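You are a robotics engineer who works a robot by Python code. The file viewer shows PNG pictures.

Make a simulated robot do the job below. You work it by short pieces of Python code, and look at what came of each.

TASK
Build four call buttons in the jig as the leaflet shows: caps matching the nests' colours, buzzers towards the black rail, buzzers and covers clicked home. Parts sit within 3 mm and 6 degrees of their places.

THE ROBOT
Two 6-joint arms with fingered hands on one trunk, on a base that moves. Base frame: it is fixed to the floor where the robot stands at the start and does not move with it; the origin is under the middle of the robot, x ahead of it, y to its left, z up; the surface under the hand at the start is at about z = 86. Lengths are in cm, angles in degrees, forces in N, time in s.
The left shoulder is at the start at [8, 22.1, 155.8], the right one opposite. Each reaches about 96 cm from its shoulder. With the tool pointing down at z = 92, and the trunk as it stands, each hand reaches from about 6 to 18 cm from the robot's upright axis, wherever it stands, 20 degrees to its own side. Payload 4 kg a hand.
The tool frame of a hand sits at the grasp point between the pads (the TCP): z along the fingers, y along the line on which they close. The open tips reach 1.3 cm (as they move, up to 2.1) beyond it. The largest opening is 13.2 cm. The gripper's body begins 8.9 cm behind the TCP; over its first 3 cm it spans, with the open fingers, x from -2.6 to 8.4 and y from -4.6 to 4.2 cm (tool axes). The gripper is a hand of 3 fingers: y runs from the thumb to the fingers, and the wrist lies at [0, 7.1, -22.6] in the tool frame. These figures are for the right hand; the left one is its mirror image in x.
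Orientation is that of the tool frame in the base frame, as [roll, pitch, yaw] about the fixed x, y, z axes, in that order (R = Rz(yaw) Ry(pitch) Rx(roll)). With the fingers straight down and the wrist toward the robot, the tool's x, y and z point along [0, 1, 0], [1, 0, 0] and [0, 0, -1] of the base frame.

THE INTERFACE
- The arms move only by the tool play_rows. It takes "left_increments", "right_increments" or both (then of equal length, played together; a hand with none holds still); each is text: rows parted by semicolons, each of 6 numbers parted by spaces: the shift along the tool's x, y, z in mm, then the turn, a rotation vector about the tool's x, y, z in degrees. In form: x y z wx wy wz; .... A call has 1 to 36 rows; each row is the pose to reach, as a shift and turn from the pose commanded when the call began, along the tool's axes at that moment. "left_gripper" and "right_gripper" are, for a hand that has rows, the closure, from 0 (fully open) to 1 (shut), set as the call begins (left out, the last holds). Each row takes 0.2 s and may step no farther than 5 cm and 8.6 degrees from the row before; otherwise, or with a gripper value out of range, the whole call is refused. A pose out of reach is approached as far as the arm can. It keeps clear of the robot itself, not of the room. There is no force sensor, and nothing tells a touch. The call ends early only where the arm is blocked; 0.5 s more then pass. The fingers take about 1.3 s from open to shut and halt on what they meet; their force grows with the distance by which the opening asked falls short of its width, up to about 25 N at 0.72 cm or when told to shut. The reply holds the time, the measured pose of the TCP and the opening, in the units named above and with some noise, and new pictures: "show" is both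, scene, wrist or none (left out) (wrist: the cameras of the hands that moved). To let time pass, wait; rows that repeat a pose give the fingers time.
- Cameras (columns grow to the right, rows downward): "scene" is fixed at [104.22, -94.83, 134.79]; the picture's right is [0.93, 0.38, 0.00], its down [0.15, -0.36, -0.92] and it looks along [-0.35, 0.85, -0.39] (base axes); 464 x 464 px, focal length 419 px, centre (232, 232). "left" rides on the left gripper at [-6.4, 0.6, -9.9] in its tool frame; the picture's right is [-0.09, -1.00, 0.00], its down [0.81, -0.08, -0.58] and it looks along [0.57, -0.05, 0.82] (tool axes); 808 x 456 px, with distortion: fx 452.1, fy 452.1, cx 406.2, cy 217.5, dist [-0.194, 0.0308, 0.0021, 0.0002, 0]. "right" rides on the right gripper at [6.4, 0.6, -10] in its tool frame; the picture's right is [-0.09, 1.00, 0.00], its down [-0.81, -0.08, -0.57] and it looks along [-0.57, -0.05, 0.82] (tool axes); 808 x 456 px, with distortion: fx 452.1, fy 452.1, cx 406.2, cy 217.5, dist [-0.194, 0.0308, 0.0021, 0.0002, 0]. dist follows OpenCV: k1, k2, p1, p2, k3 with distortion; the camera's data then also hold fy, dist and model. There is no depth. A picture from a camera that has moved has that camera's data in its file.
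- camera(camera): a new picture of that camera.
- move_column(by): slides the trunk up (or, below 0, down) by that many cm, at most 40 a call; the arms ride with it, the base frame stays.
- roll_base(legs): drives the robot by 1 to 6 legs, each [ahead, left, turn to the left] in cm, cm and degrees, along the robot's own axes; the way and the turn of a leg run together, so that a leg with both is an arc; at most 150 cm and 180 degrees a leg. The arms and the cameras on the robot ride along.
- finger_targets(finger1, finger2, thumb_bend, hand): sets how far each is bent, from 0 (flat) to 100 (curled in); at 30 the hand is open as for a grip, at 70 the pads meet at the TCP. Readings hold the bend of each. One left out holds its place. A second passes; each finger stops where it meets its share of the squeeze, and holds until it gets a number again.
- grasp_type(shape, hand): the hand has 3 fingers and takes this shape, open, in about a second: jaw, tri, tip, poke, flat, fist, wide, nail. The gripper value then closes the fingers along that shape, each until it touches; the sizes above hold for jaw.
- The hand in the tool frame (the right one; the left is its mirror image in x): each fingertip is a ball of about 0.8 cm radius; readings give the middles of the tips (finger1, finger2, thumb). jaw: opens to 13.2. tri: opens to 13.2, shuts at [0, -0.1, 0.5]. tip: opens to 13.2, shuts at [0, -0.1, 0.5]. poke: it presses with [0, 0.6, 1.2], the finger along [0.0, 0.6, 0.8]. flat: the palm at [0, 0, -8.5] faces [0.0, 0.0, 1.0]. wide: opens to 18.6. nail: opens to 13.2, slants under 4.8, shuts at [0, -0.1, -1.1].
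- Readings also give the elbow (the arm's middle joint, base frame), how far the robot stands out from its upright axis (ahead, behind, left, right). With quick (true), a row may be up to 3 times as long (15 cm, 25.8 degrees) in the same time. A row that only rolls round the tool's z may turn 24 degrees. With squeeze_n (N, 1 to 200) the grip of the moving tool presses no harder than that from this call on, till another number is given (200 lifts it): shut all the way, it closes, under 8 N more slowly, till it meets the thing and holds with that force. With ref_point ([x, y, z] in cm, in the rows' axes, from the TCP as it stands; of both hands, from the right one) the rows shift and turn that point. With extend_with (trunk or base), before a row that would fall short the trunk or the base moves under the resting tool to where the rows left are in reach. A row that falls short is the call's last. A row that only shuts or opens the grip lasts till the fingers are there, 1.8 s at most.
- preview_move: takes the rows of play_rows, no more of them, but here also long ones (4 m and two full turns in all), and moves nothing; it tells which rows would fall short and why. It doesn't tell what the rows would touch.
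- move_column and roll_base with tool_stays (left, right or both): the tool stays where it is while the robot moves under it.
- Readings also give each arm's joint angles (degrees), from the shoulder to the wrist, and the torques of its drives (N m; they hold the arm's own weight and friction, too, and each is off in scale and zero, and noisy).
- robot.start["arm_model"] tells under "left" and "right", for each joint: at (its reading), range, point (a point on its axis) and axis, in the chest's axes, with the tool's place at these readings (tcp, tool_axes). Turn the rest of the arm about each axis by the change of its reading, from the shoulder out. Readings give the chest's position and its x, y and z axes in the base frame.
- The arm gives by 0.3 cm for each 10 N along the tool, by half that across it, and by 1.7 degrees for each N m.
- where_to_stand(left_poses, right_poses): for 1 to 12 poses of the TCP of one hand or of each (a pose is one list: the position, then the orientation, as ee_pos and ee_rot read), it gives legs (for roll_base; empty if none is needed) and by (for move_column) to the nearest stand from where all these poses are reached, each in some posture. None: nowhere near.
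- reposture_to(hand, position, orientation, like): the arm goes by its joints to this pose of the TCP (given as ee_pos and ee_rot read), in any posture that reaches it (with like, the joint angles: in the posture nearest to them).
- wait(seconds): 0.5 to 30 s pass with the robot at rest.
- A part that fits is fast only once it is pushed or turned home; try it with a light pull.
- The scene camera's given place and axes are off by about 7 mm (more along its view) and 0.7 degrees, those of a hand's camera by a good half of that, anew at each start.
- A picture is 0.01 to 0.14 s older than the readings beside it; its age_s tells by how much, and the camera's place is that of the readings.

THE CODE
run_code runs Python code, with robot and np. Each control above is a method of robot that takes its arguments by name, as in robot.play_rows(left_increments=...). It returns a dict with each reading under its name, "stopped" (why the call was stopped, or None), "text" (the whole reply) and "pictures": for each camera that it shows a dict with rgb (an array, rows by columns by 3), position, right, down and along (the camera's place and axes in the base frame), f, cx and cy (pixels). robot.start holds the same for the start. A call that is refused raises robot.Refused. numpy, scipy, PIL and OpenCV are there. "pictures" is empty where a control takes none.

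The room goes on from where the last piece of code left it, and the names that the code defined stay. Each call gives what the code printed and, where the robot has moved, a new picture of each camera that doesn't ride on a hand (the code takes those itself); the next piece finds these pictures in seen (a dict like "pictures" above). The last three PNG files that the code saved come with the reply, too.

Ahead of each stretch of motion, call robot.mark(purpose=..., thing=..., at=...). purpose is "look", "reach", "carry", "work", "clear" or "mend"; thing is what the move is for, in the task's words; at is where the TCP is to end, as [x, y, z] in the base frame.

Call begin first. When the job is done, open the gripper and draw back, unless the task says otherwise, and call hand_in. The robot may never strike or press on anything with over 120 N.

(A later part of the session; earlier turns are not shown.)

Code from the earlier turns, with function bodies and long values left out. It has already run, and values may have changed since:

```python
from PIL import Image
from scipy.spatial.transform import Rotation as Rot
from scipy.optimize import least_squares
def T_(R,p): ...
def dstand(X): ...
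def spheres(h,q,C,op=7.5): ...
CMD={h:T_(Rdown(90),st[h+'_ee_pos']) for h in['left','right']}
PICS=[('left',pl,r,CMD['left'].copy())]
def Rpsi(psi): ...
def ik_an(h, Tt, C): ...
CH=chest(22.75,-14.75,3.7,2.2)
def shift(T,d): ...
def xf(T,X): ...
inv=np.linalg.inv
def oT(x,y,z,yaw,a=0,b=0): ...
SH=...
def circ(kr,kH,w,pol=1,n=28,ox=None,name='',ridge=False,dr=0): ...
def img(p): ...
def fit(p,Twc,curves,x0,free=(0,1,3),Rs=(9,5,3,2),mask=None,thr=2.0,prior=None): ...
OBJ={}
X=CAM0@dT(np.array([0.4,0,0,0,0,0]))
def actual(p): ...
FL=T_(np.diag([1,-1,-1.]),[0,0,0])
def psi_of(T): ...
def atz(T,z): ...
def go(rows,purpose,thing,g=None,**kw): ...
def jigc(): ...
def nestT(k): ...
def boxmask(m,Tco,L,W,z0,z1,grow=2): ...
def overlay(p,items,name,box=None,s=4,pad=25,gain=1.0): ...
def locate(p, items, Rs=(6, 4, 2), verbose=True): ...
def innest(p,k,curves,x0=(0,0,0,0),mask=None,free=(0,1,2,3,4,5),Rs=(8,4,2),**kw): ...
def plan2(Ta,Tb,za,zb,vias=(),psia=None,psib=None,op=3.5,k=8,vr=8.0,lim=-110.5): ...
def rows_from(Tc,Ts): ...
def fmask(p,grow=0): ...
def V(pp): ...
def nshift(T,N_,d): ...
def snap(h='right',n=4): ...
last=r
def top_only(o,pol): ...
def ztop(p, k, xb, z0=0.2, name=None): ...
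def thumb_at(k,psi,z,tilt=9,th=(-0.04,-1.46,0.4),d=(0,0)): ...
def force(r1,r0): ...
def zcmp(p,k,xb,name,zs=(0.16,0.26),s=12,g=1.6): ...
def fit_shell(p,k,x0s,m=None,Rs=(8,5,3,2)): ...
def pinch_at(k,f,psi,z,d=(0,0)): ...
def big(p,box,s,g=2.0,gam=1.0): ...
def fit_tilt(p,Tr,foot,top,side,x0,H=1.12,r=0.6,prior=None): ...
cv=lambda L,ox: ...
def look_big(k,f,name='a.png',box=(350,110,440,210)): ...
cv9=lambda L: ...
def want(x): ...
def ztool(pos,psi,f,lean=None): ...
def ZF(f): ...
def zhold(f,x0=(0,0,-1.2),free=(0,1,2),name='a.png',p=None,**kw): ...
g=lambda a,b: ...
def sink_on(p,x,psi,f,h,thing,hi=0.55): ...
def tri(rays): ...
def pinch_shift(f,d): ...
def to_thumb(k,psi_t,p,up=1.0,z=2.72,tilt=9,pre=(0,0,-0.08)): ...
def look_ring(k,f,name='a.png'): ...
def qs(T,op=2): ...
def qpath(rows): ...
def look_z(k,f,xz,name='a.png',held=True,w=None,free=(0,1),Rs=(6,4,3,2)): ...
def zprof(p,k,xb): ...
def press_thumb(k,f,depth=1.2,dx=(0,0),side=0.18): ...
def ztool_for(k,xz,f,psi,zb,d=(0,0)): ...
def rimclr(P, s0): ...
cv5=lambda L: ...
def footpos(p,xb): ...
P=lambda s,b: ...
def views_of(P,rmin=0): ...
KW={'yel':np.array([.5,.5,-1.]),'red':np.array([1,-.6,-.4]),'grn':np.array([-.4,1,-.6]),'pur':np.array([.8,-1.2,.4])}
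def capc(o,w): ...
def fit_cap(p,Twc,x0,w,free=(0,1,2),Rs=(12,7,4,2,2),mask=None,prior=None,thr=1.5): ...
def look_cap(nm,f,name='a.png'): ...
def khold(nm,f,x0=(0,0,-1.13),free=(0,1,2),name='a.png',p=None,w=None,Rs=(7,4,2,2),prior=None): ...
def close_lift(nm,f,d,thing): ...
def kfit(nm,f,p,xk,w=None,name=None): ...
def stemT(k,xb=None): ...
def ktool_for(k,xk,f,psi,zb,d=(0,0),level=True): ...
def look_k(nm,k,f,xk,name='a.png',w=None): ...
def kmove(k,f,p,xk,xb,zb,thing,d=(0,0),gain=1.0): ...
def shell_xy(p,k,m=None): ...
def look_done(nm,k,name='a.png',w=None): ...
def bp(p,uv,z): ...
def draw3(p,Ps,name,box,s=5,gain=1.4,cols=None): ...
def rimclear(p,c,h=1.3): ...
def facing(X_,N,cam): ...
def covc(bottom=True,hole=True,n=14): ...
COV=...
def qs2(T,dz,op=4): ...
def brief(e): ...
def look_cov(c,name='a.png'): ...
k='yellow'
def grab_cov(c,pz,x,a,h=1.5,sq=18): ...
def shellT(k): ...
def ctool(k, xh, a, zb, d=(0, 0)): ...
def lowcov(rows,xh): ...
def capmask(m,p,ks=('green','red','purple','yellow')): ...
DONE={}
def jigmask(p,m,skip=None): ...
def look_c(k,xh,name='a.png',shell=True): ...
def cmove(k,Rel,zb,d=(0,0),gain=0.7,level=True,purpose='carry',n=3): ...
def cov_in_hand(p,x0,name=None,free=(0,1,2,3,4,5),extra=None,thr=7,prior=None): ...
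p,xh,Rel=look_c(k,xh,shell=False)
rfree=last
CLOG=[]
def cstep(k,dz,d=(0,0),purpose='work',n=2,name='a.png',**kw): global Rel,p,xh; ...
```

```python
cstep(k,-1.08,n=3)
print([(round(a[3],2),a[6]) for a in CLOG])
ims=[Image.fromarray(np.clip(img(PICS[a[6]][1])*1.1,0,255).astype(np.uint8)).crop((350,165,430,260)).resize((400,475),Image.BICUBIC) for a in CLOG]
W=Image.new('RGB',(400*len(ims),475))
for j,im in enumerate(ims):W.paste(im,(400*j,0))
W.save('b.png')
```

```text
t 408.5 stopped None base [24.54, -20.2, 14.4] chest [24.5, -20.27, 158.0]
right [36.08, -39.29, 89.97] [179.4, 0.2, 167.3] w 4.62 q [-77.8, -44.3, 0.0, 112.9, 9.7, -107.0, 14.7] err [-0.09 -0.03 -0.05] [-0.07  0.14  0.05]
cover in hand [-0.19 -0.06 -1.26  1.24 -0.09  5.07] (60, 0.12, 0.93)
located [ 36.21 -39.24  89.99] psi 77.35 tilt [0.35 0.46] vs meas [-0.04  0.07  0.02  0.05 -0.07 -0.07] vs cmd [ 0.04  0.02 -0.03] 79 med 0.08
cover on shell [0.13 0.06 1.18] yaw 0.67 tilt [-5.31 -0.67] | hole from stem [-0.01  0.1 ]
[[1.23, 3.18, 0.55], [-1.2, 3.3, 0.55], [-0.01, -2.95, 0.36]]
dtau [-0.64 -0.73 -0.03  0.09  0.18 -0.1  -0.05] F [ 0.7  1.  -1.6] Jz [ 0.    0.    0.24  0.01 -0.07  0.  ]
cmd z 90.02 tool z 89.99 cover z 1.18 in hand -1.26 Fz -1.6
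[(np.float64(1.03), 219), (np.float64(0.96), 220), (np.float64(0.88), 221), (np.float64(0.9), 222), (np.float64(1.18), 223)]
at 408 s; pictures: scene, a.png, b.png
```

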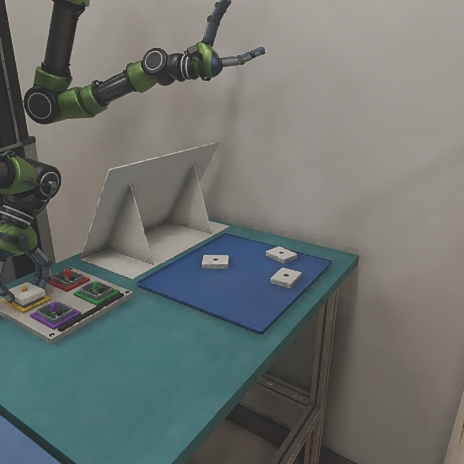

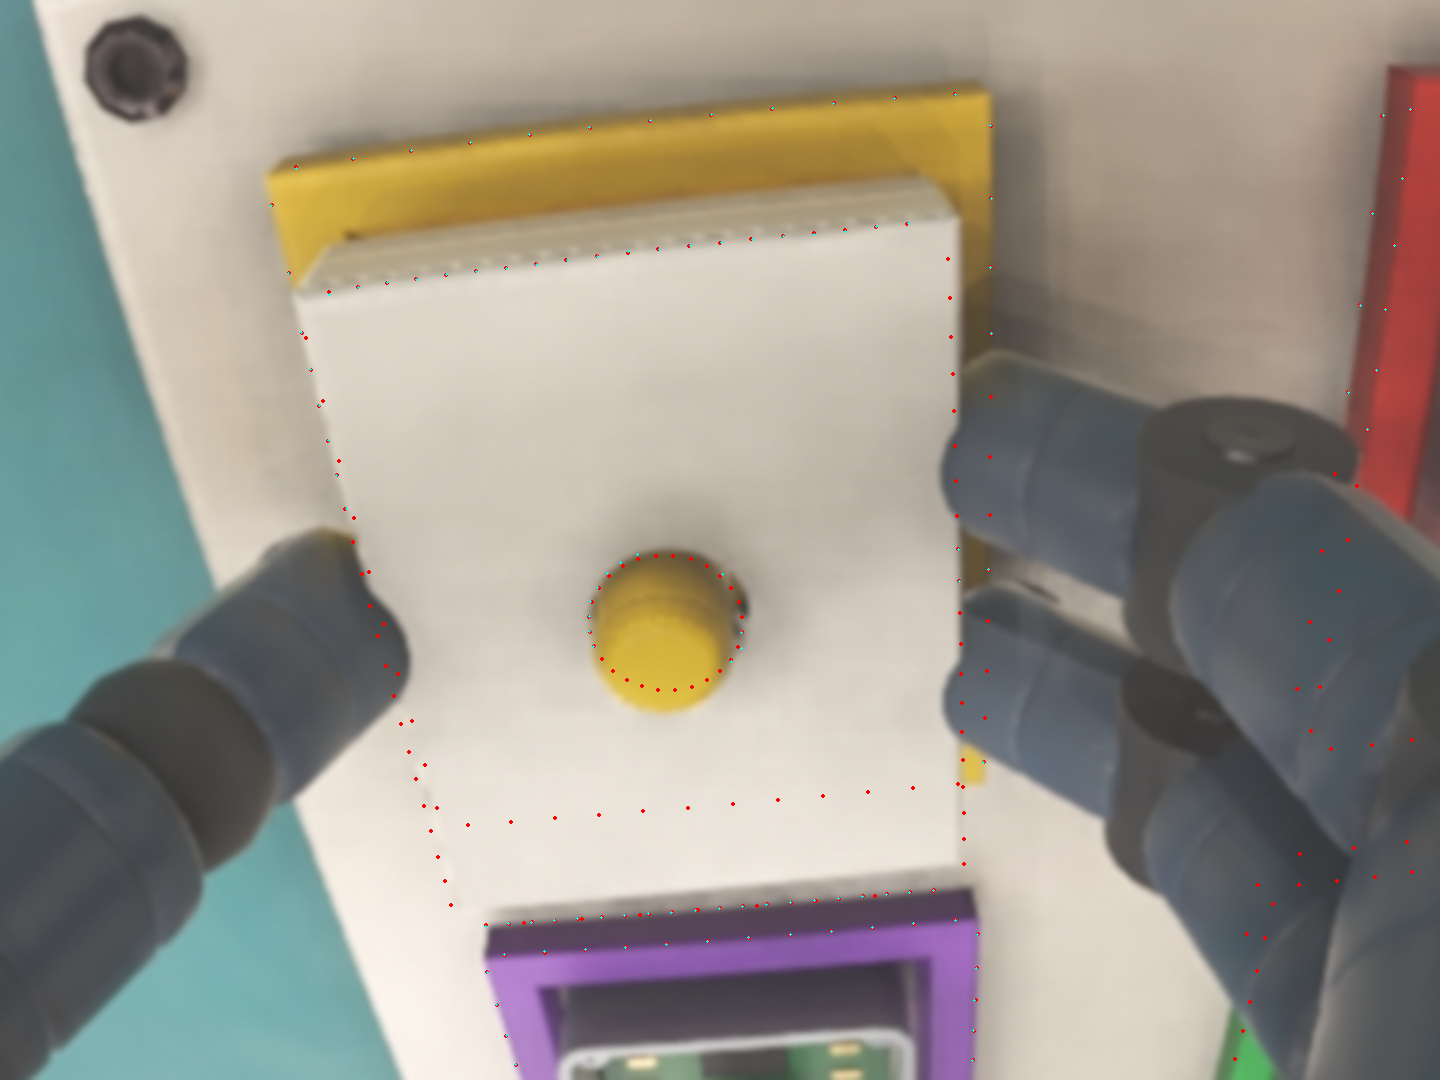

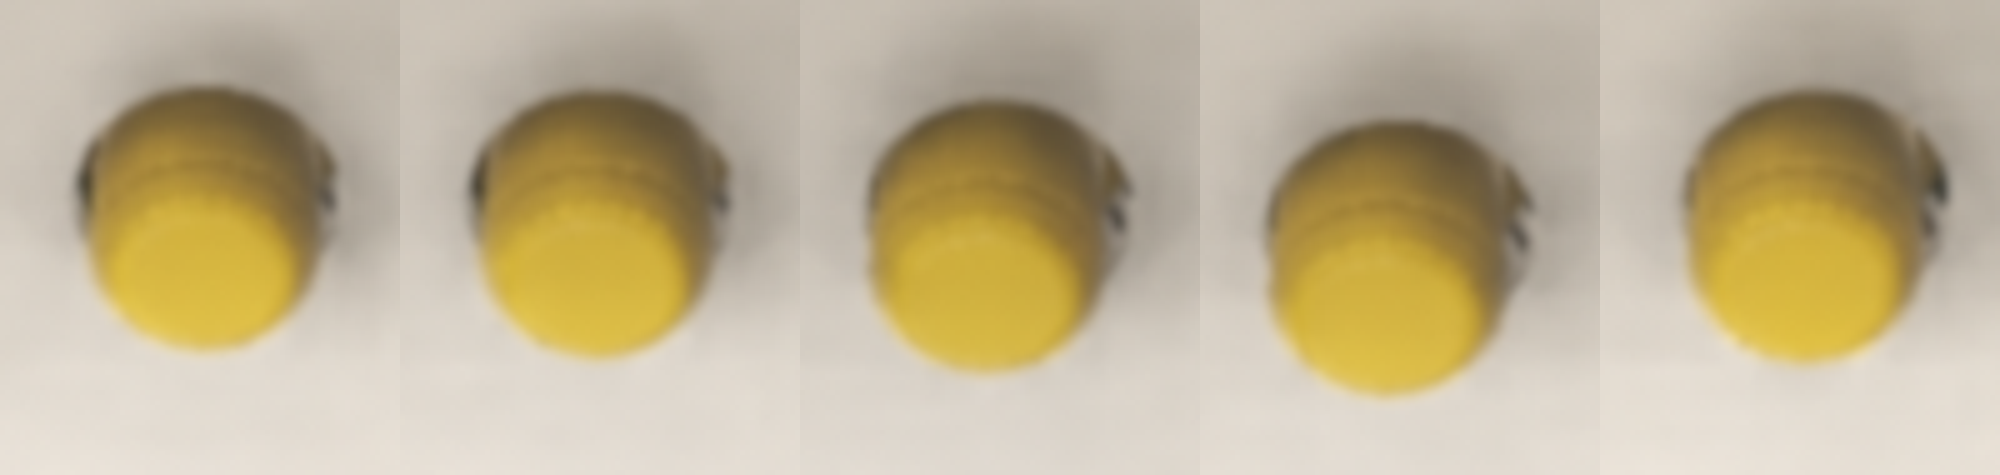

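```python
xh,it=cov_in_hand(p,[-0.05,-0.06,-1.34,0.3,0.9,1.0,],name='a.png',thr=5)
Rel=inv(shellT(k))@actual(p)@FL@oT(*xh);print(Rel[:3,3],np.degrees(Rel[:2,2]))
def cap_in_cov(p,xh,nm,z0=0.33,name=None):
    # the cap's dome against the cover: foot height in the cover's frame
    Tcc=inv(FL@oT(*xh))@X;m=fmask(p)
    cs0=circ('ktr','ktz',np.array([.33,.34,.33]),pol=0,n=24)
    x=np.array([0,0,z0,0,0,0.])
    for R in(5,3,2):
        cs=capc(xf(inv(oT(*x)),Tcc[:3,3])[0],KW[nm])
        for c_ in cs:
            c_['vis']=lambda X_,N,cam:X_[:,2]>1.2
        x,obs,q_=fit(p,Tcc,cs,x,free=(0,1,2),Rs=(R,),mask=m,thr=1.5,prior=[30,3,.01])
    print('cap in cover',x[:3],q_)
    if name:overlay(p,[(inv(Tcc)@oT(*x),cs,obs)],name,box=(340,150,440,270),s=8)
    return x
for a in CLOG[:-1]:
    q=PICS[a[6]][1];x_,_=cov_in_hand(q,[-0.05,0.02,a[4],0.3,0.9,-.2]);cap_in_cov(q,x_,'yel')
cap_in_cov(p,xh,'yel',name='b.png')
```

```text
cover in hand [-0.1  -0.02 -1.35  0.3   2.    1.8 ] (74, 0.19, 0.89)
[0.03 0.02 1.1 ] [-2.03  1.49]
cover in hand [-0.05  0.   -1.4   0.23  1.07 -0.07] (72, 0.16, 0.92)
cap in cover [-0.04  0.    0.36] (28, 0.15, 0.86)
cover in hand [-0.05  0.03 -1.38  0.22  0.79 -0.24] (73, 0.19, 0.93)
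cap in cover [-0.04  0.    0.38] (27, 0.16, 0.96)
cover in hand [-0.06  0.04 -1.31  0.25  0.66 -0.16] (72, 0.16, 0.94)
cap in cover [-0.04  0.04  0.42] (27, 0.1, 0.96)
cover in hand [-0.09  0.04 -1.16  0.2   0.93 -0.22] (69, 0.13, 0.96)
cap in cover [-0.03  0.04  0.43] (27, 0.13, 0.89)
cap in cover [-0.04  0.04  0.41] (27, 0.13, 0.96)
at 408 s; pictures: a.png, b.png
```

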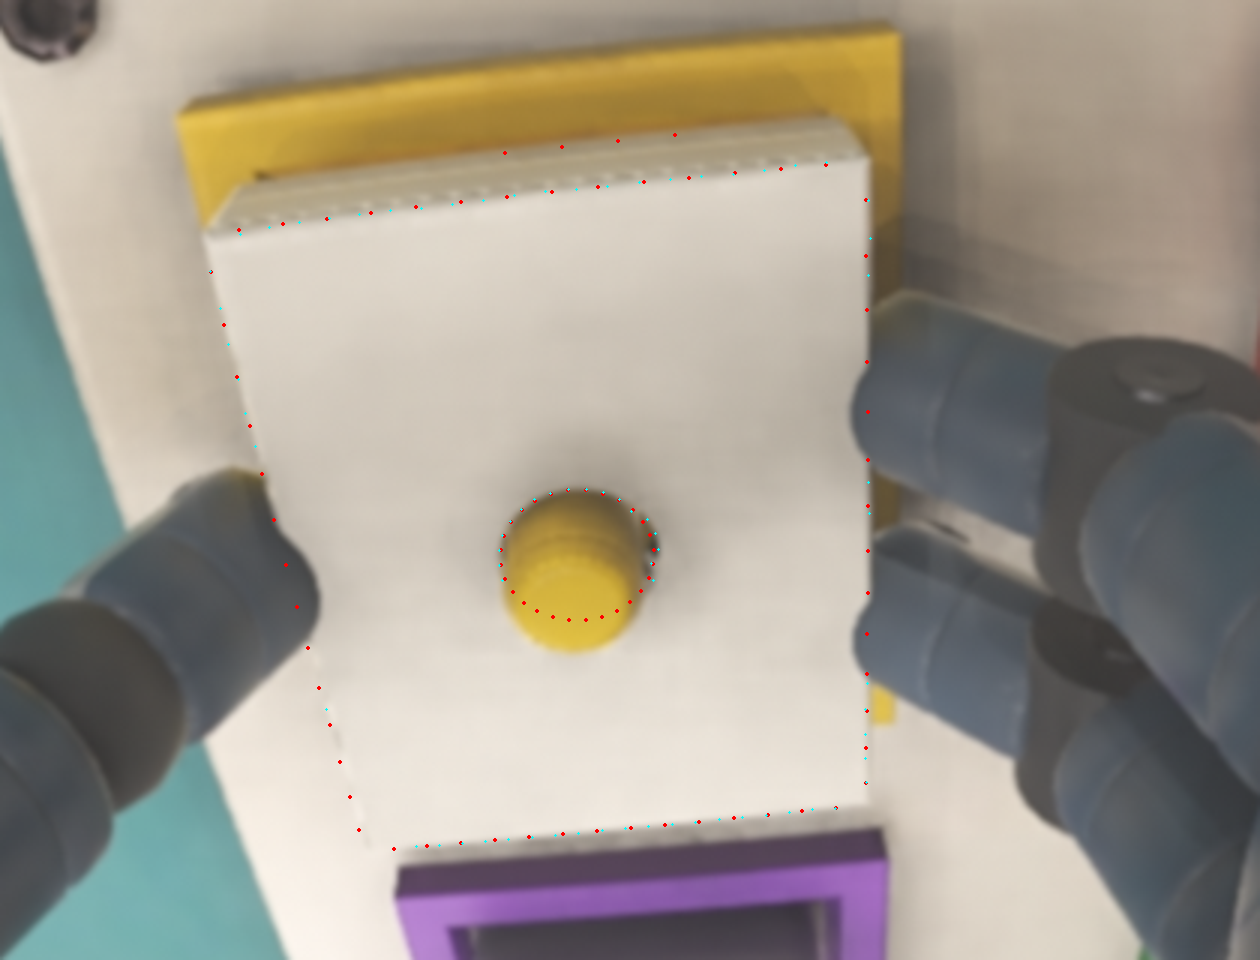

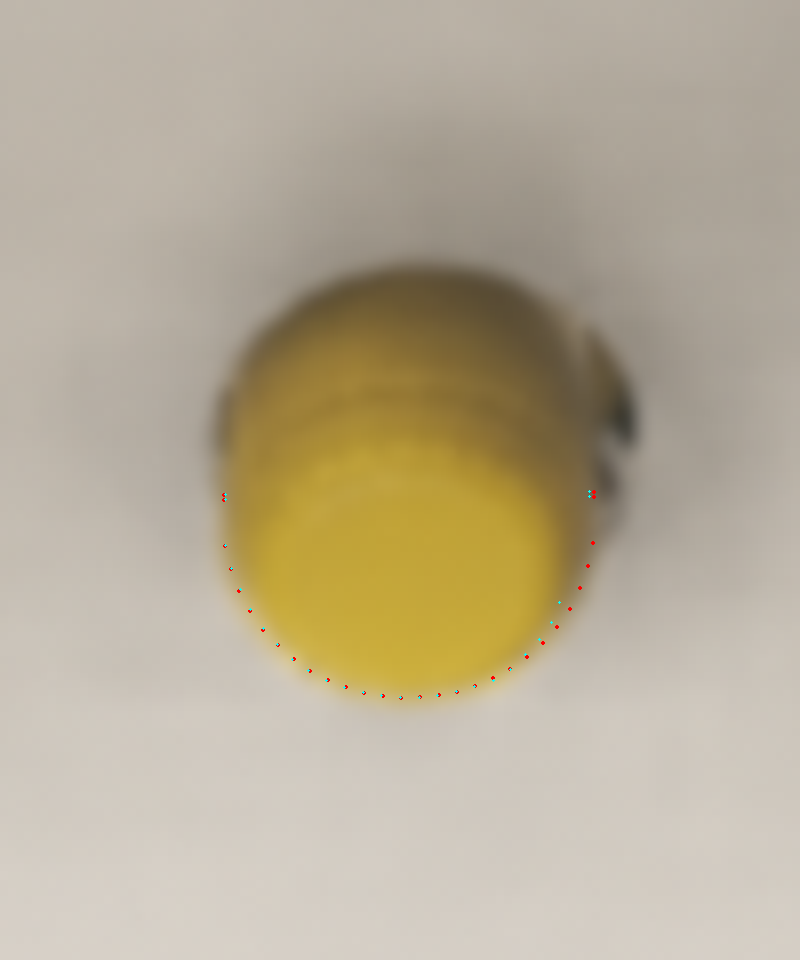

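```python
def cmove(k,Rel,zb,d=(0,0),gain=0.7,level=True,purpose='carry',n=3,**kw):
    T0=CMD['right'].copy();S=shellT(k);e=np.array([d[0],d[1],zb])-Rel[:3,3];e[:2]*=gain
    yaw=np.radians((np.degrees(np.arctan2(Rel[1,0],Rel[0,0]))+90)%180-90)
    w=np.array([Rel[1,2],-Rel[0,2],-yaw])*(gain if level else 0);c_=xf(S,Rel[:3,3])[0]
    rows=[]
    for s,sz in {1:[(1,1)],2:[(1,.5),(1,1)],3:[(.7,.4),(1,.8),(1,1)]}[n]:
        Rw=Rot.from_rotvec(S[:3,:3]@w*s).as_matrix()
        rows.append(T_(Rw@T0[:3,:3],c_+Rw@(T0[:3,3]-c_)+S[:3,:3]@(e*[s,s,sz])))
    return go(rows,purpose,'cover',**kw)
r=cmove(k,Rel,0.78,d=(0.0,-0.02),gain=0.5,n=2,purpose='work',squeeze_n=8)
p,xh,Rel=look_c(k,xh,shell=False);print(last['right_fingertips']);F=force(last,rfree);cap_in_cov(p,xh,'yel')
```

```text
t 409.4 stopped None base [24.54, -20.2, 14.4] chest [24.53, -20.24, 158.02]
right [36.07, -39.32, 89.76] [179.0, -0.7, 167.2] w 4.69 q [-74.6, -44.6, 0.0, 112.7, 8.4, -106.2, 11.1] err [-0.1  -0.02  0.06] [0.26 0.02 0.26]
cover in hand [-0.07  0.01 -1.37  0.38  1.34  0.91] (71, 0.18, 0.9)
located [ 36.26 -39.28  89.81] psi 77.32 tilt [-0.53  1.14] vs meas [-0.15  0.09  0.    0.04 -0.05 -0.1 ] vs cmd [0.09 0.02 0.11] 85 med 0.07
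cover on shell [ 0.03 -0.02  0.9 ] yaw -0.17 tilt [-0.15  0.34] | hole from stem [-0.    0.04]
[[1.23, 3.18, 0.55], [-1.2, 3.3, 0.55], [0.0, -3.09, 0.38]]
dtau [-0.61 -0.61 -0.01 -1.03 -0.24 -0.05  0.  ] F [-0.6  0.9  2.8] Jz [ 0.    0.    0.24  0.01 -0.07 -0.  ]
cap in cover [-0.03  0.05  0.41] (27, 0.18, 0.96)
at 409 s; pictures: scene, a.png
```

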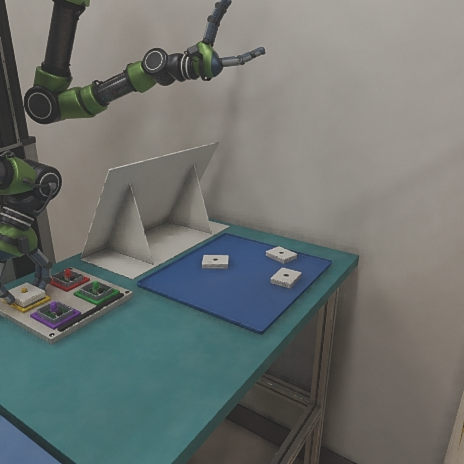

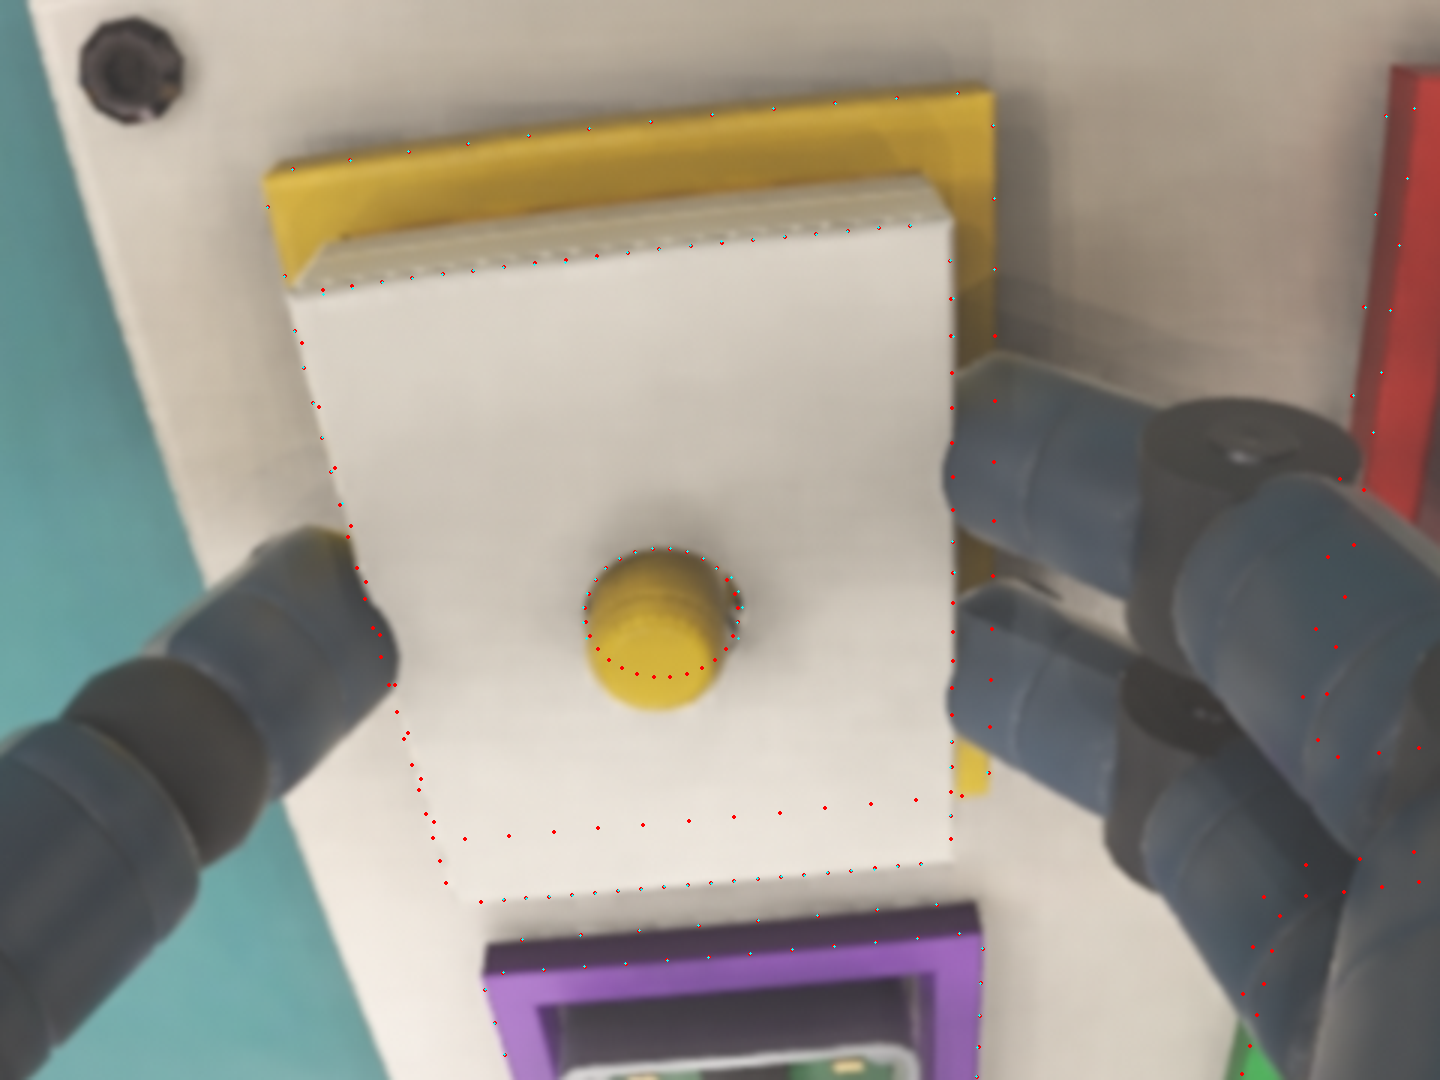

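```python
def look_set(k,nm,x0=(0,0,0.9,0,0,0),name='a.png'):
    p=snap(n=8);m=fmask(p,1)
    m2=boxmask(m.copy(),inv(V(p))@nestT(k)@oT(*x0),SH['cL'],SH['cW'],0,SH['cH'],4)
    its=locate(p,[(oT(*OBJ['jig']),jigc(),jigmask(p,m2,k))],Rs=(10,6,4,2))
    x,it,q_=innest(p,k,covc(False,n=20),x0=x0,mask=m,free=(0,1,2,3),Rs=(5,3,2),thr=6)
    x2,it,q2=innest(p,k,covc(False,n=20),x0=x,mask=m,Rs=(2,2),thr=6);print('cover in nest',x[:4],q_,'free',x2,q2)
    Hh=inv(actual(p)@FL)@nestT(k)@oT(*x);e=Rot.from_matrix(Hh[:3,:3])
    xh_=hpose(Hh);cap_in_cov(p,xh_,nm)
    overlay(p,[it]+its,name,box=(170,0,650,360),s=3,gain=1.1);return p,x
def hpose(H):
    f_=lambda v:np.r_[(oT(*v)[:3,3]-H[:3,3]),(oT(*v)[:3,:3]-H[:3,:3]).ravel()*57]
    return least_squares(f_,np.r_[H[:3,3],np.degrees(np.arctan2(H[1,0],H[0,0])),0,0]).x
T0=CMD['right'].copy()
r=go([T0,T0,T0,shift(T0,[0,0,0.5]),shift(T0,[0,0,1.5]),shift(T0,[0,0,2.6])],'clear','cover',g=0.525,squeeze_n=12)
p,xcv=look_set(k,'yel',x0=(0.01,-0.09,0.9,180,0,0))
```

```text
t 412.0 stopped None base [24.54, -20.2, 14.4] chest [24.52, -20.27, 158.02]
right [36.08, -39.31, 92.41] [179.0, -0.7, 167.2] w 6.17 q [-74.6, -46.3, 0.0, 117.7, 8.5, -109.5, 11.6] err [-0.09 -0.01  0.11] [0.26 0.02 0.26]
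located [ 36.27 -39.26  92.31] psi 77.34 tilt [-0.5   1.13] vs meas [-0.1   0.07  0.04  0.03 -0.04 -0.08] vs cmd [0.1  0.04 0.  ] 104 med 0.11
cover in nest [  0.02  -0.07   0.89 179.92] (88, 0.36, 0.91) free [  0.01  -0.08   0.9  179.82   0.48  -0.11] (88, 0.3, 0.92)
cap in cover [-0.03  0.06  0.38] (29, 0.16, 0.9)
at 412 s; pictures: scene, a.png
```

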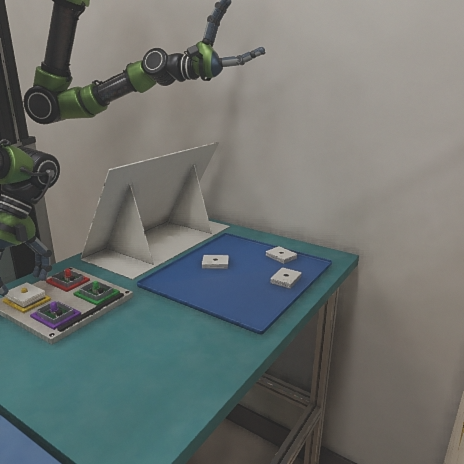

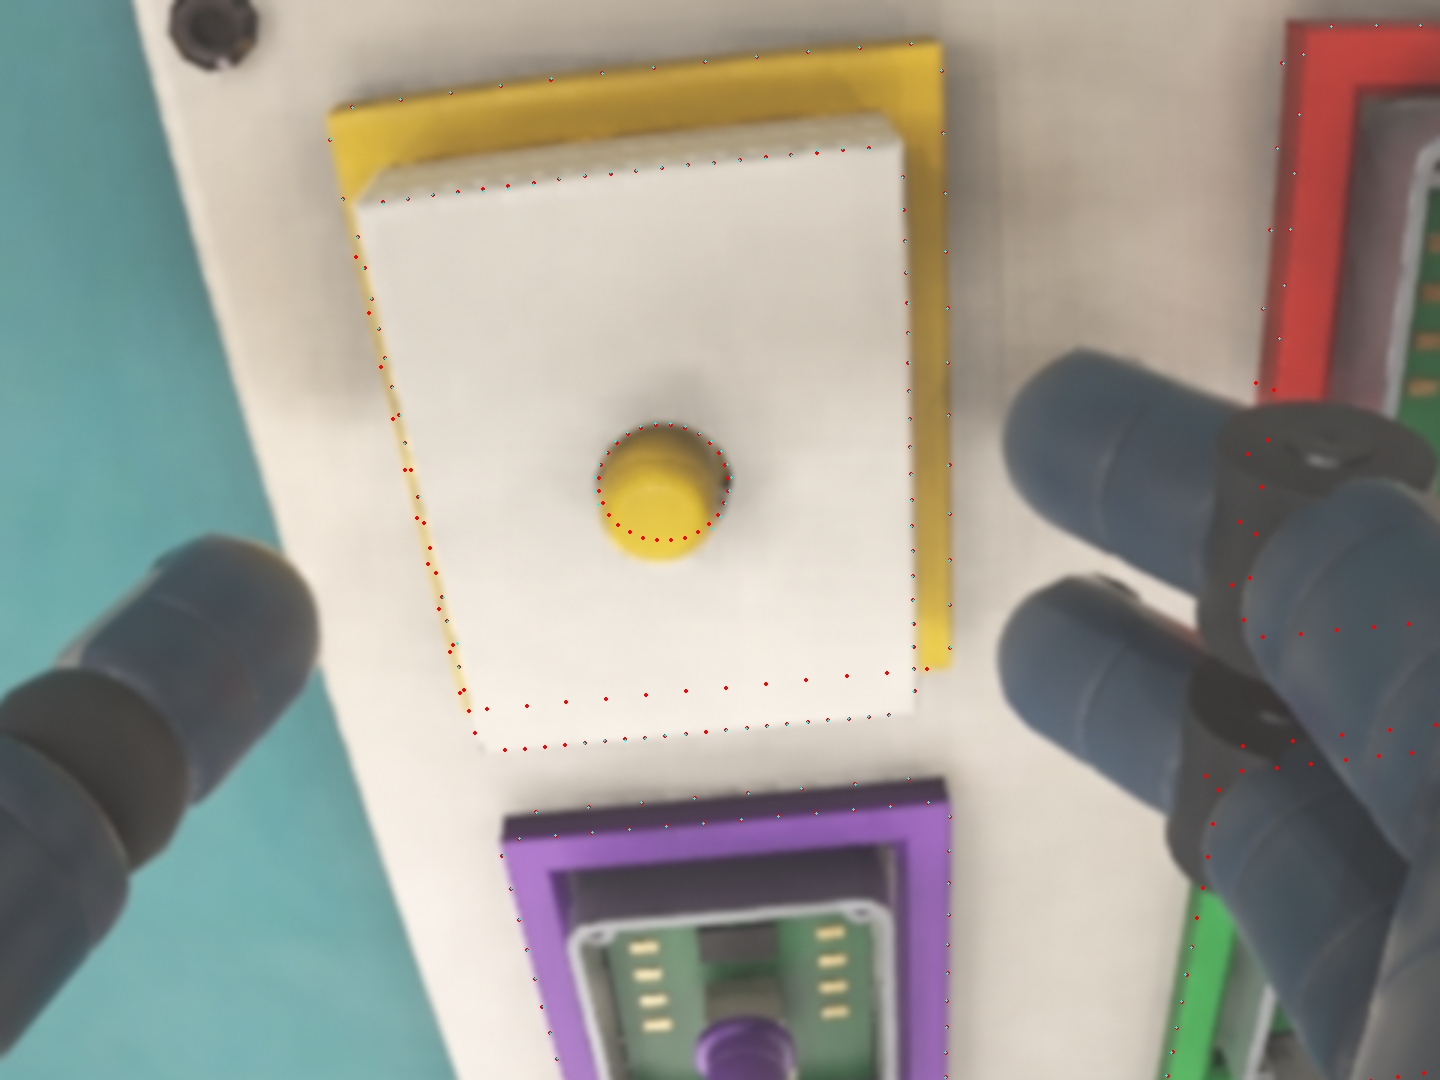

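```python
DONE[k]=nestT(k)@oT(*xcv)
c='C2';k='purple';psp=COV[c][3]+90
Tb=T_(Rpsi(psp),[*COV[c][:2],90.2]);print(qs(Tb,4),qs(atz(Tb,88),4))
for T in (Tb,atz(Tb,88)):
    q=ik_an('right',T,CH);s=spheres('right',q,CH,4);d=dstand(s[:,:3])-s[:,3];o=np.argsort(d)[:3];print([(int(i),s[i].round(1).tolist(),round(d[i],1)) for i in o])
rows,ok=plan2(CMD['right'],Tb,92.5,91.4,vias=[(47,-38,92.8,84),(58,-31,92.8,96),(65,-19,92.3,106)],psia=77,psib=psp,op=4.0,lim=-109)
print(ok,len(rows));print([ (np.round(T[:3,3],1).tolist(),round(psi_of(T))) for T in rows])
print([qs(T,4) for T in rows])
print(robot.preview_move(right_increments=rows_from(CMD['right'],rows))['text'][:300])
```

```text
m 12 c 2.2 J1  -43 J2   18 J6 -103 J7  -53 m 16 c 2.1 J1  -43 J2   19 J6  -99 J7  -50
[(9, [51.0, -18.9, 117.6, 4.7], np.float64(2.2)), (10, [52.8, -16.2, 116.9, 4.3], np.float64(3.0)), (8, [48.4, -23.0, 120.6, 5.2], np.float64(3.6))]
[(9, [51.3, -18.5, 117.2, 4.7], np.float64(2.1)), (10, [53.0, -15.8, 116.3, 4.3], np.float64(2.8)), (8, [48.7, -22.4, 120.6, 5.2], np.float64(3.6))]
rows 16 joint margin 6.1 stand clear 1.8 max dq [16.  5.  0.  7. 11.  2. 18.] tilt 3 
 low z [91.1 91.2 91.4 91.5 91.5 91.5 91.5 91.5 91.4 91.2 91.  90.8 90.5 90.3 89.7 88.9] 
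 q end [ -43.   18.    0.   60.  -31. -103.  -53.]
True 16
[([36.9, -39.3, 92.5], 78), ([39.2, -39.2, 92.6], 79), ([42.7, -38.8, 92.7], 81), ([46.5, -38.1, 92.8], 84), ([50.3, -36.8, 92.8], 87), ([53.6, -34.8, 92.8], 91), ([56.7, -32.3, 92.8], 94), ([59.4, -29.4, 92.8], 98), ([61.8, -26.3, 92.7], 101), ([63.8, -22.9, 92.5], 104), ([64.9, -19.2, 92.3], 106), ([65.3, -15.3, 92.1], 108), ([65.5, -11.4, 91.8], 109), ([65.6, -8.4, 91.6], 110), ([65.6, -6.4, 91.0], 110), ([65.6, -6.2, 90.2], 110)]
['m  6 c 9.8 J1  -67 J2  -47 J6 -109 J7    3', 'm  6 c 9.6 J1  -51 J2  -46 J6 -109 J7  -14', 'm  6 c 6.7 J1  -35 J2  -42 J6 -109 J7  -32', 'm  8 c 4.7 J1  -26 J2  -38 J6 -107 J7  -45', 'm  9 c 3.9 J1  -22 J2  -33 J6 -106 J7  -53', 'm  9 c 3.9 J1  -22 J2  -27 J6 -106 J7  -58', 'm  8 c 4.8 J1  -23 J2  -22 J6 -107 J7  -61', 'm  8 c 6.4 J1  -25 J2  -16 J6 -107 J7  -63', 'm  8 c 6.6 J1  -27 J2  -11 J6 -107 J7  -64', 'm  9 c 5.7 J1  -29 J2   -6 J6 -106 J7  -64', 'm  8 c 4.0 J1  -33 J2   -1 J6 -107 J7  -63', 'm  8 c 2.7 J1  -36 J2    4 J6 -107 J7  -61', 'm  9 c 1.8 J1  -39 J2    9 J6 -106 J7  -58', 'm  9 c 1.9 J1  -42 J2   14 J6 -106 J7  -56', 'm 11 c 2.3 J1  -43 J2   17 J6 -104 J7  -54', 'm 12 c 2.2 J1  -43 J2   18 J6 -103 J7  -53']
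every row is in reach
right fingertips at the last pose, as now bent (base frame): [[63.2, -3.0, 89.7], [65.4, -2.2, 89.7], [67.0, -10.0, 89.8]]
at 412 s; pictures: scene
```

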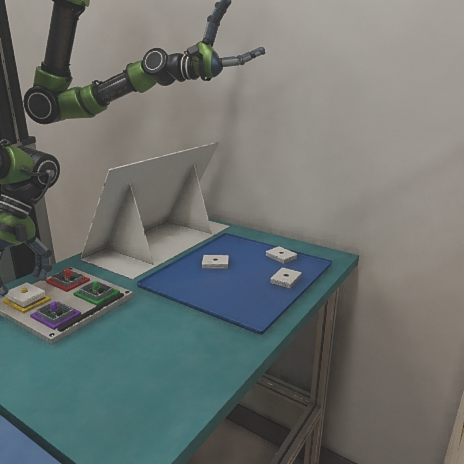

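```python
rows,ok=plan2(CMD['right'],Tb,92.5,91.4,vias=[(47,-38,92.8,84),(58.5,-31,92.8,96),(66,-20,92.4,106),(67,-12,92.0,109)],psia=77,psib=psp,op=4.0,lim=-109)
assert ok
r=go(rows,'reach','cover')
pz,x=look_cov(c);print(last['right_fingertips'])
```

```text
rows 16 joint margin 6.1 stand clear 2.2 max dq [16.  5.  0.  7. 12.  2. 18.] tilt 3 
 low z [91.1 91.2 91.4 91.5 91.5 91.5 91.5 91.5 91.4 91.3 91.1 90.9 90.6 90.3 89.7 88.9] 
 q end [ -43.   18.    0.   60.  -31. -103.  -53.]
t 416.1 stopped None base [24.54, -20.2, 14.4] chest [24.79, -20.0, 158.15]
right [65.86, -6.1, 90.16] [-179.9, -0.1, -160.1] w 6.21 q [-43.0, 17.2, 0.0, 61.1, -31.6, -103.4, -52.8] err [ 0.24  0.15 -0.04] [ 0.1  0.1 -0. ]
C2 [65.66 -6.26 86.52 20.13] (84, 0.19, 0.98) z free [65.64 -6.27 86.55 20.14] (84, 0.15, 0.98)
 tool in cover [0.23 0.07 3.69] psi 89.71 tilt [-0.09 -0.11]
[[1.18, 3.93, 0.49], [-1.2, 3.88, 0.46], [0.02, -3.96, 0.42]]
at 416 s; pictures: scene, a.png
```

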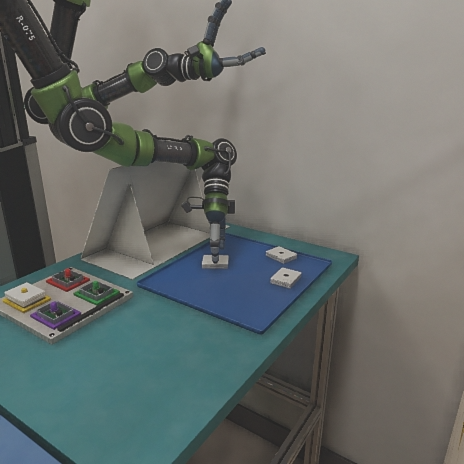

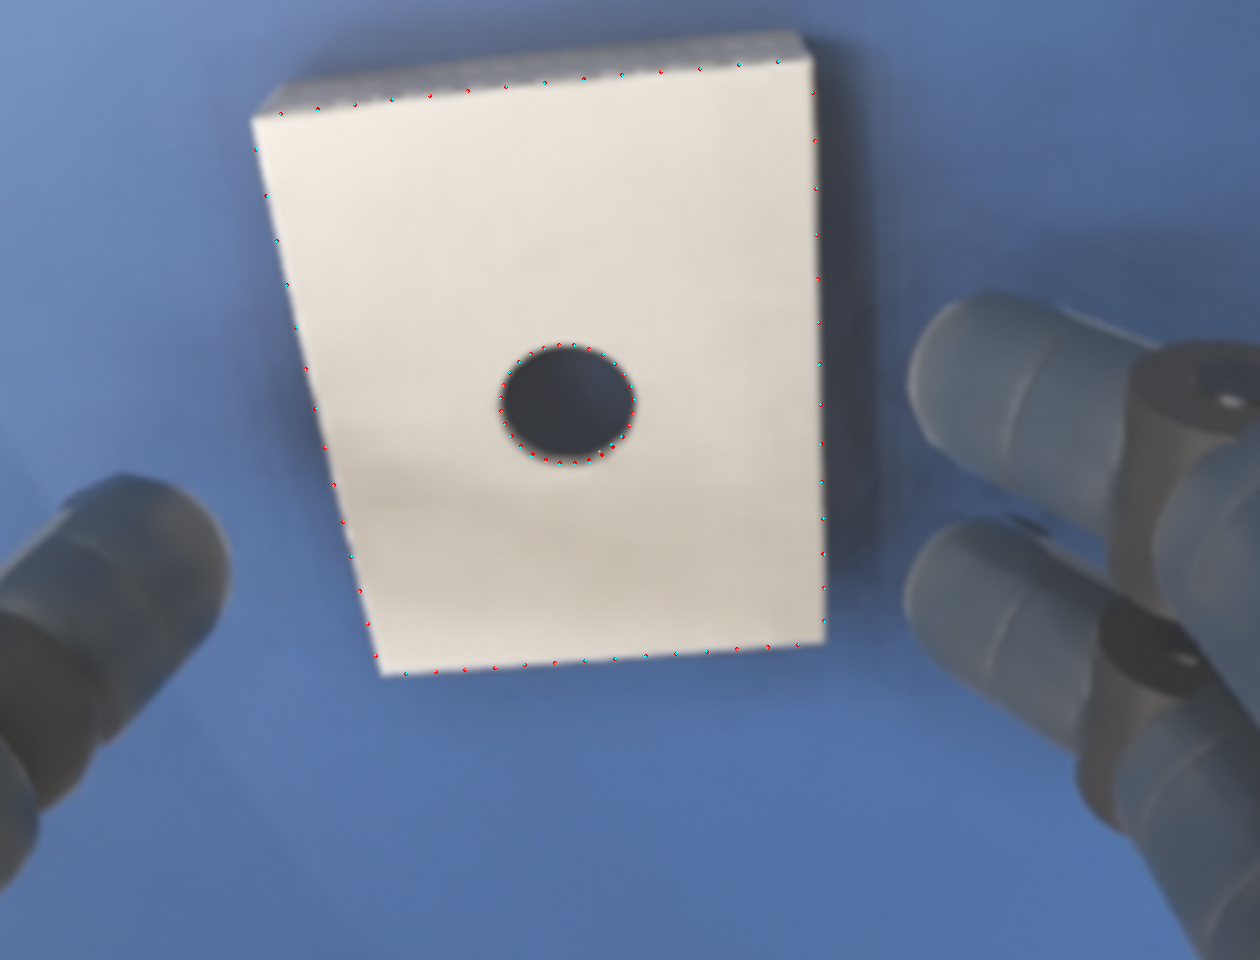

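```python
p,xh=grab_cov(c,pz,x,90,h=1.55,sq=18)
```

```text
t 417.3 stopped None base [24.54, -20.2, 14.4] chest [24.8, -20.0, 158.15]
right [65.52, -6.6, 87.95] [179.7, -0.2, -159.7] w 6.21 q [-42.9, 17.7, 0.0, 56.6, -31.0, -99.5, -51.2] err [ 0.1  -0.21 -0.11] [-0.19  0.29 -0.11]
cover in hand [-0.09 -0.13 -1.57 -0.23  0.    0.  ] (104, 0.26, 0.95)
t 418.7 stopped None base [24.54, -20.2, 14.4] chest [24.8, -20.01, 158.15]
right [65.51, -6.61, 87.94] [179.7, -0.2, -159.7] w 4.73 q [-42.9, 17.7, 0.0, 56.7, -31.0, -99.5, -51.2] err [ 0.09 -0.22 -0.12] [-0.19  0.29 -0.11]
cover in hand [-0.11  0.03 -1.48  0.16  1.05  0.19] (87, 0.09, 0.94)
[[1.21, 3.17, 0.43], [-1.23, 3.18, 0.5], [0.0, -2.99, 0.32]] [56.0, 56.0, 56.0]
at 419 s; pictures: scene, a.png
```

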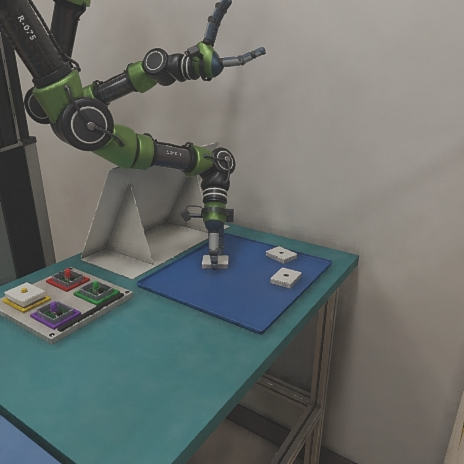

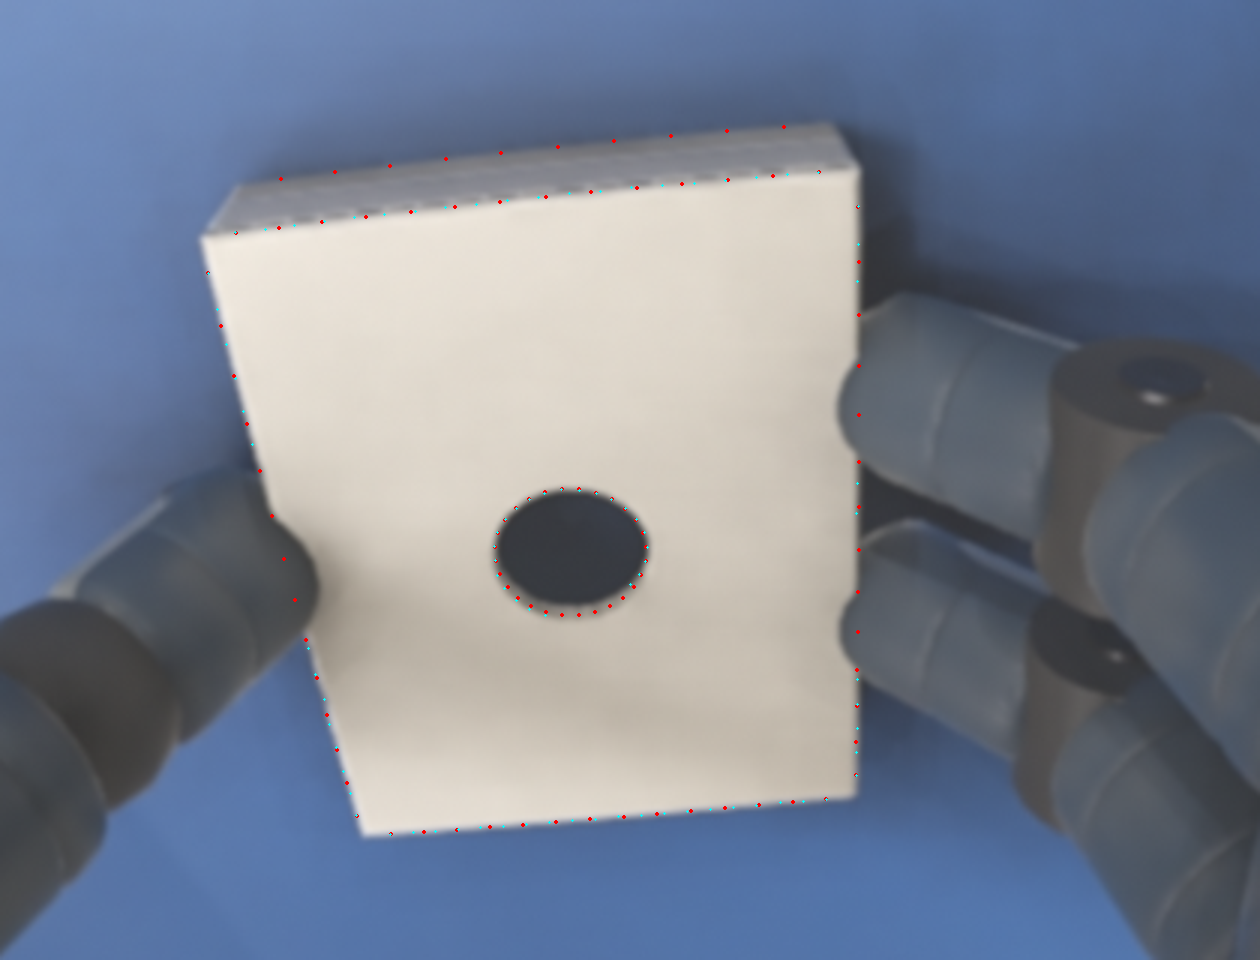

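```python
xh0=xh.copy()
Tb=ctool(k,xh*[1,1,1,1,.6,.6],180,3.15);print(psi_of(Tb),qs(Tb,3.2))
rows,ok=plan2(CMD['right'],Tb,90.5,92.6,vias=[(66.3,-16,92.0,106),(60,-31,92.8,92),(53,-38.5,92.9,82)],psia=110,psib=78,op=3.2,lim=-109)
print(ok,len(rows));print([ (np.round(T[:3,3],1).tolist(),round(psi_of(T))) for T in rows]);print(lowcov(rows,xh))
assert ok
r=go(rows,'carry','cover')
p,xh,Rel=look_c(k,xh,shell=False);print(last['right_fingertips'])
```

```text
77.92140558184856 m 13 c 7.4 J1  -13 J2  -40 J6 -102 J7  -50
rows 14 joint margin 6.9 stand clear 1.9 max dq [4. 6. 0. 7. 1. 3. 3.] tilt 1 
 low z [87.7 89.4 90.1 90.6 91.  91.2 91.4 91.5 91.6 91.6 91.6 91.5 91.3 90.9] 
 q end [ -13.  -40.    0.  116.  -30. -102.  -50.]
True 14
[([65.4, -6.4, 89.0], 110), ([65.7, -7.8, 90.7], 110), ([66.2, -11.2, 91.4], 108), ([66.3, -15.3, 91.9], 106), ([65.8, -19.3, 92.2], 104), ([64.4, -23.2, 92.5], 100), ([62.5, -26.9, 92.7], 97), ([60.4, -30.4, 92.8], 93), ([58.0, -33.8, 92.8], 89), ([55.2, -36.8, 92.9], 84), ([51.8, -39.1, 92.9], 81), ([48.7, -40.5, 92.8], 79), ([46.6, -41.2, 92.6], 78), ([46.0, -41.3, 92.2], 78)]
[87.4 89.2 89.8 90.4 90.7 91.  91.1 91.3 91.3 91.4 91.4 91.2 91.1 90.7]
t 422.7 stopped None base [24.54, -20.2, 14.4] chest [24.55, -20.14, 158.17]
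right [45.79, -41.49, 92.23] [179.3, -0.2, 167.9] w 4.72 q [-12.2, -40.8, 0.0, 116.1, -30.2, -100.9, -50.4] err [-0.17 -0.17  0.05] [-0.07  0.09  0.02]
cover in hand [-0.13  0.04 -1.47  0.29  0.84 -0.76] (80, 0.23, 0.84)
located [ 45.77 -41.44  92.3 ] psi 77.98 tilt [-0.04  0.63] vs meas [ 0.01  0.1   0.03  0.02 -0.   -0.08] vs cmd [-0.19 -0.12  0.12] 43 med 0.07
cover on shell [-0.15 -0.17  3.28] yaw 0.19 tilt [0.93 0.23] | hole from stem [-0.2 -0.2]
[[1.21, 3.05, 0.54], [-1.24, 3.12, 0.45], [0.0, -2.99, 0.32]]
at 423 s; pictures: scene, a.png
```

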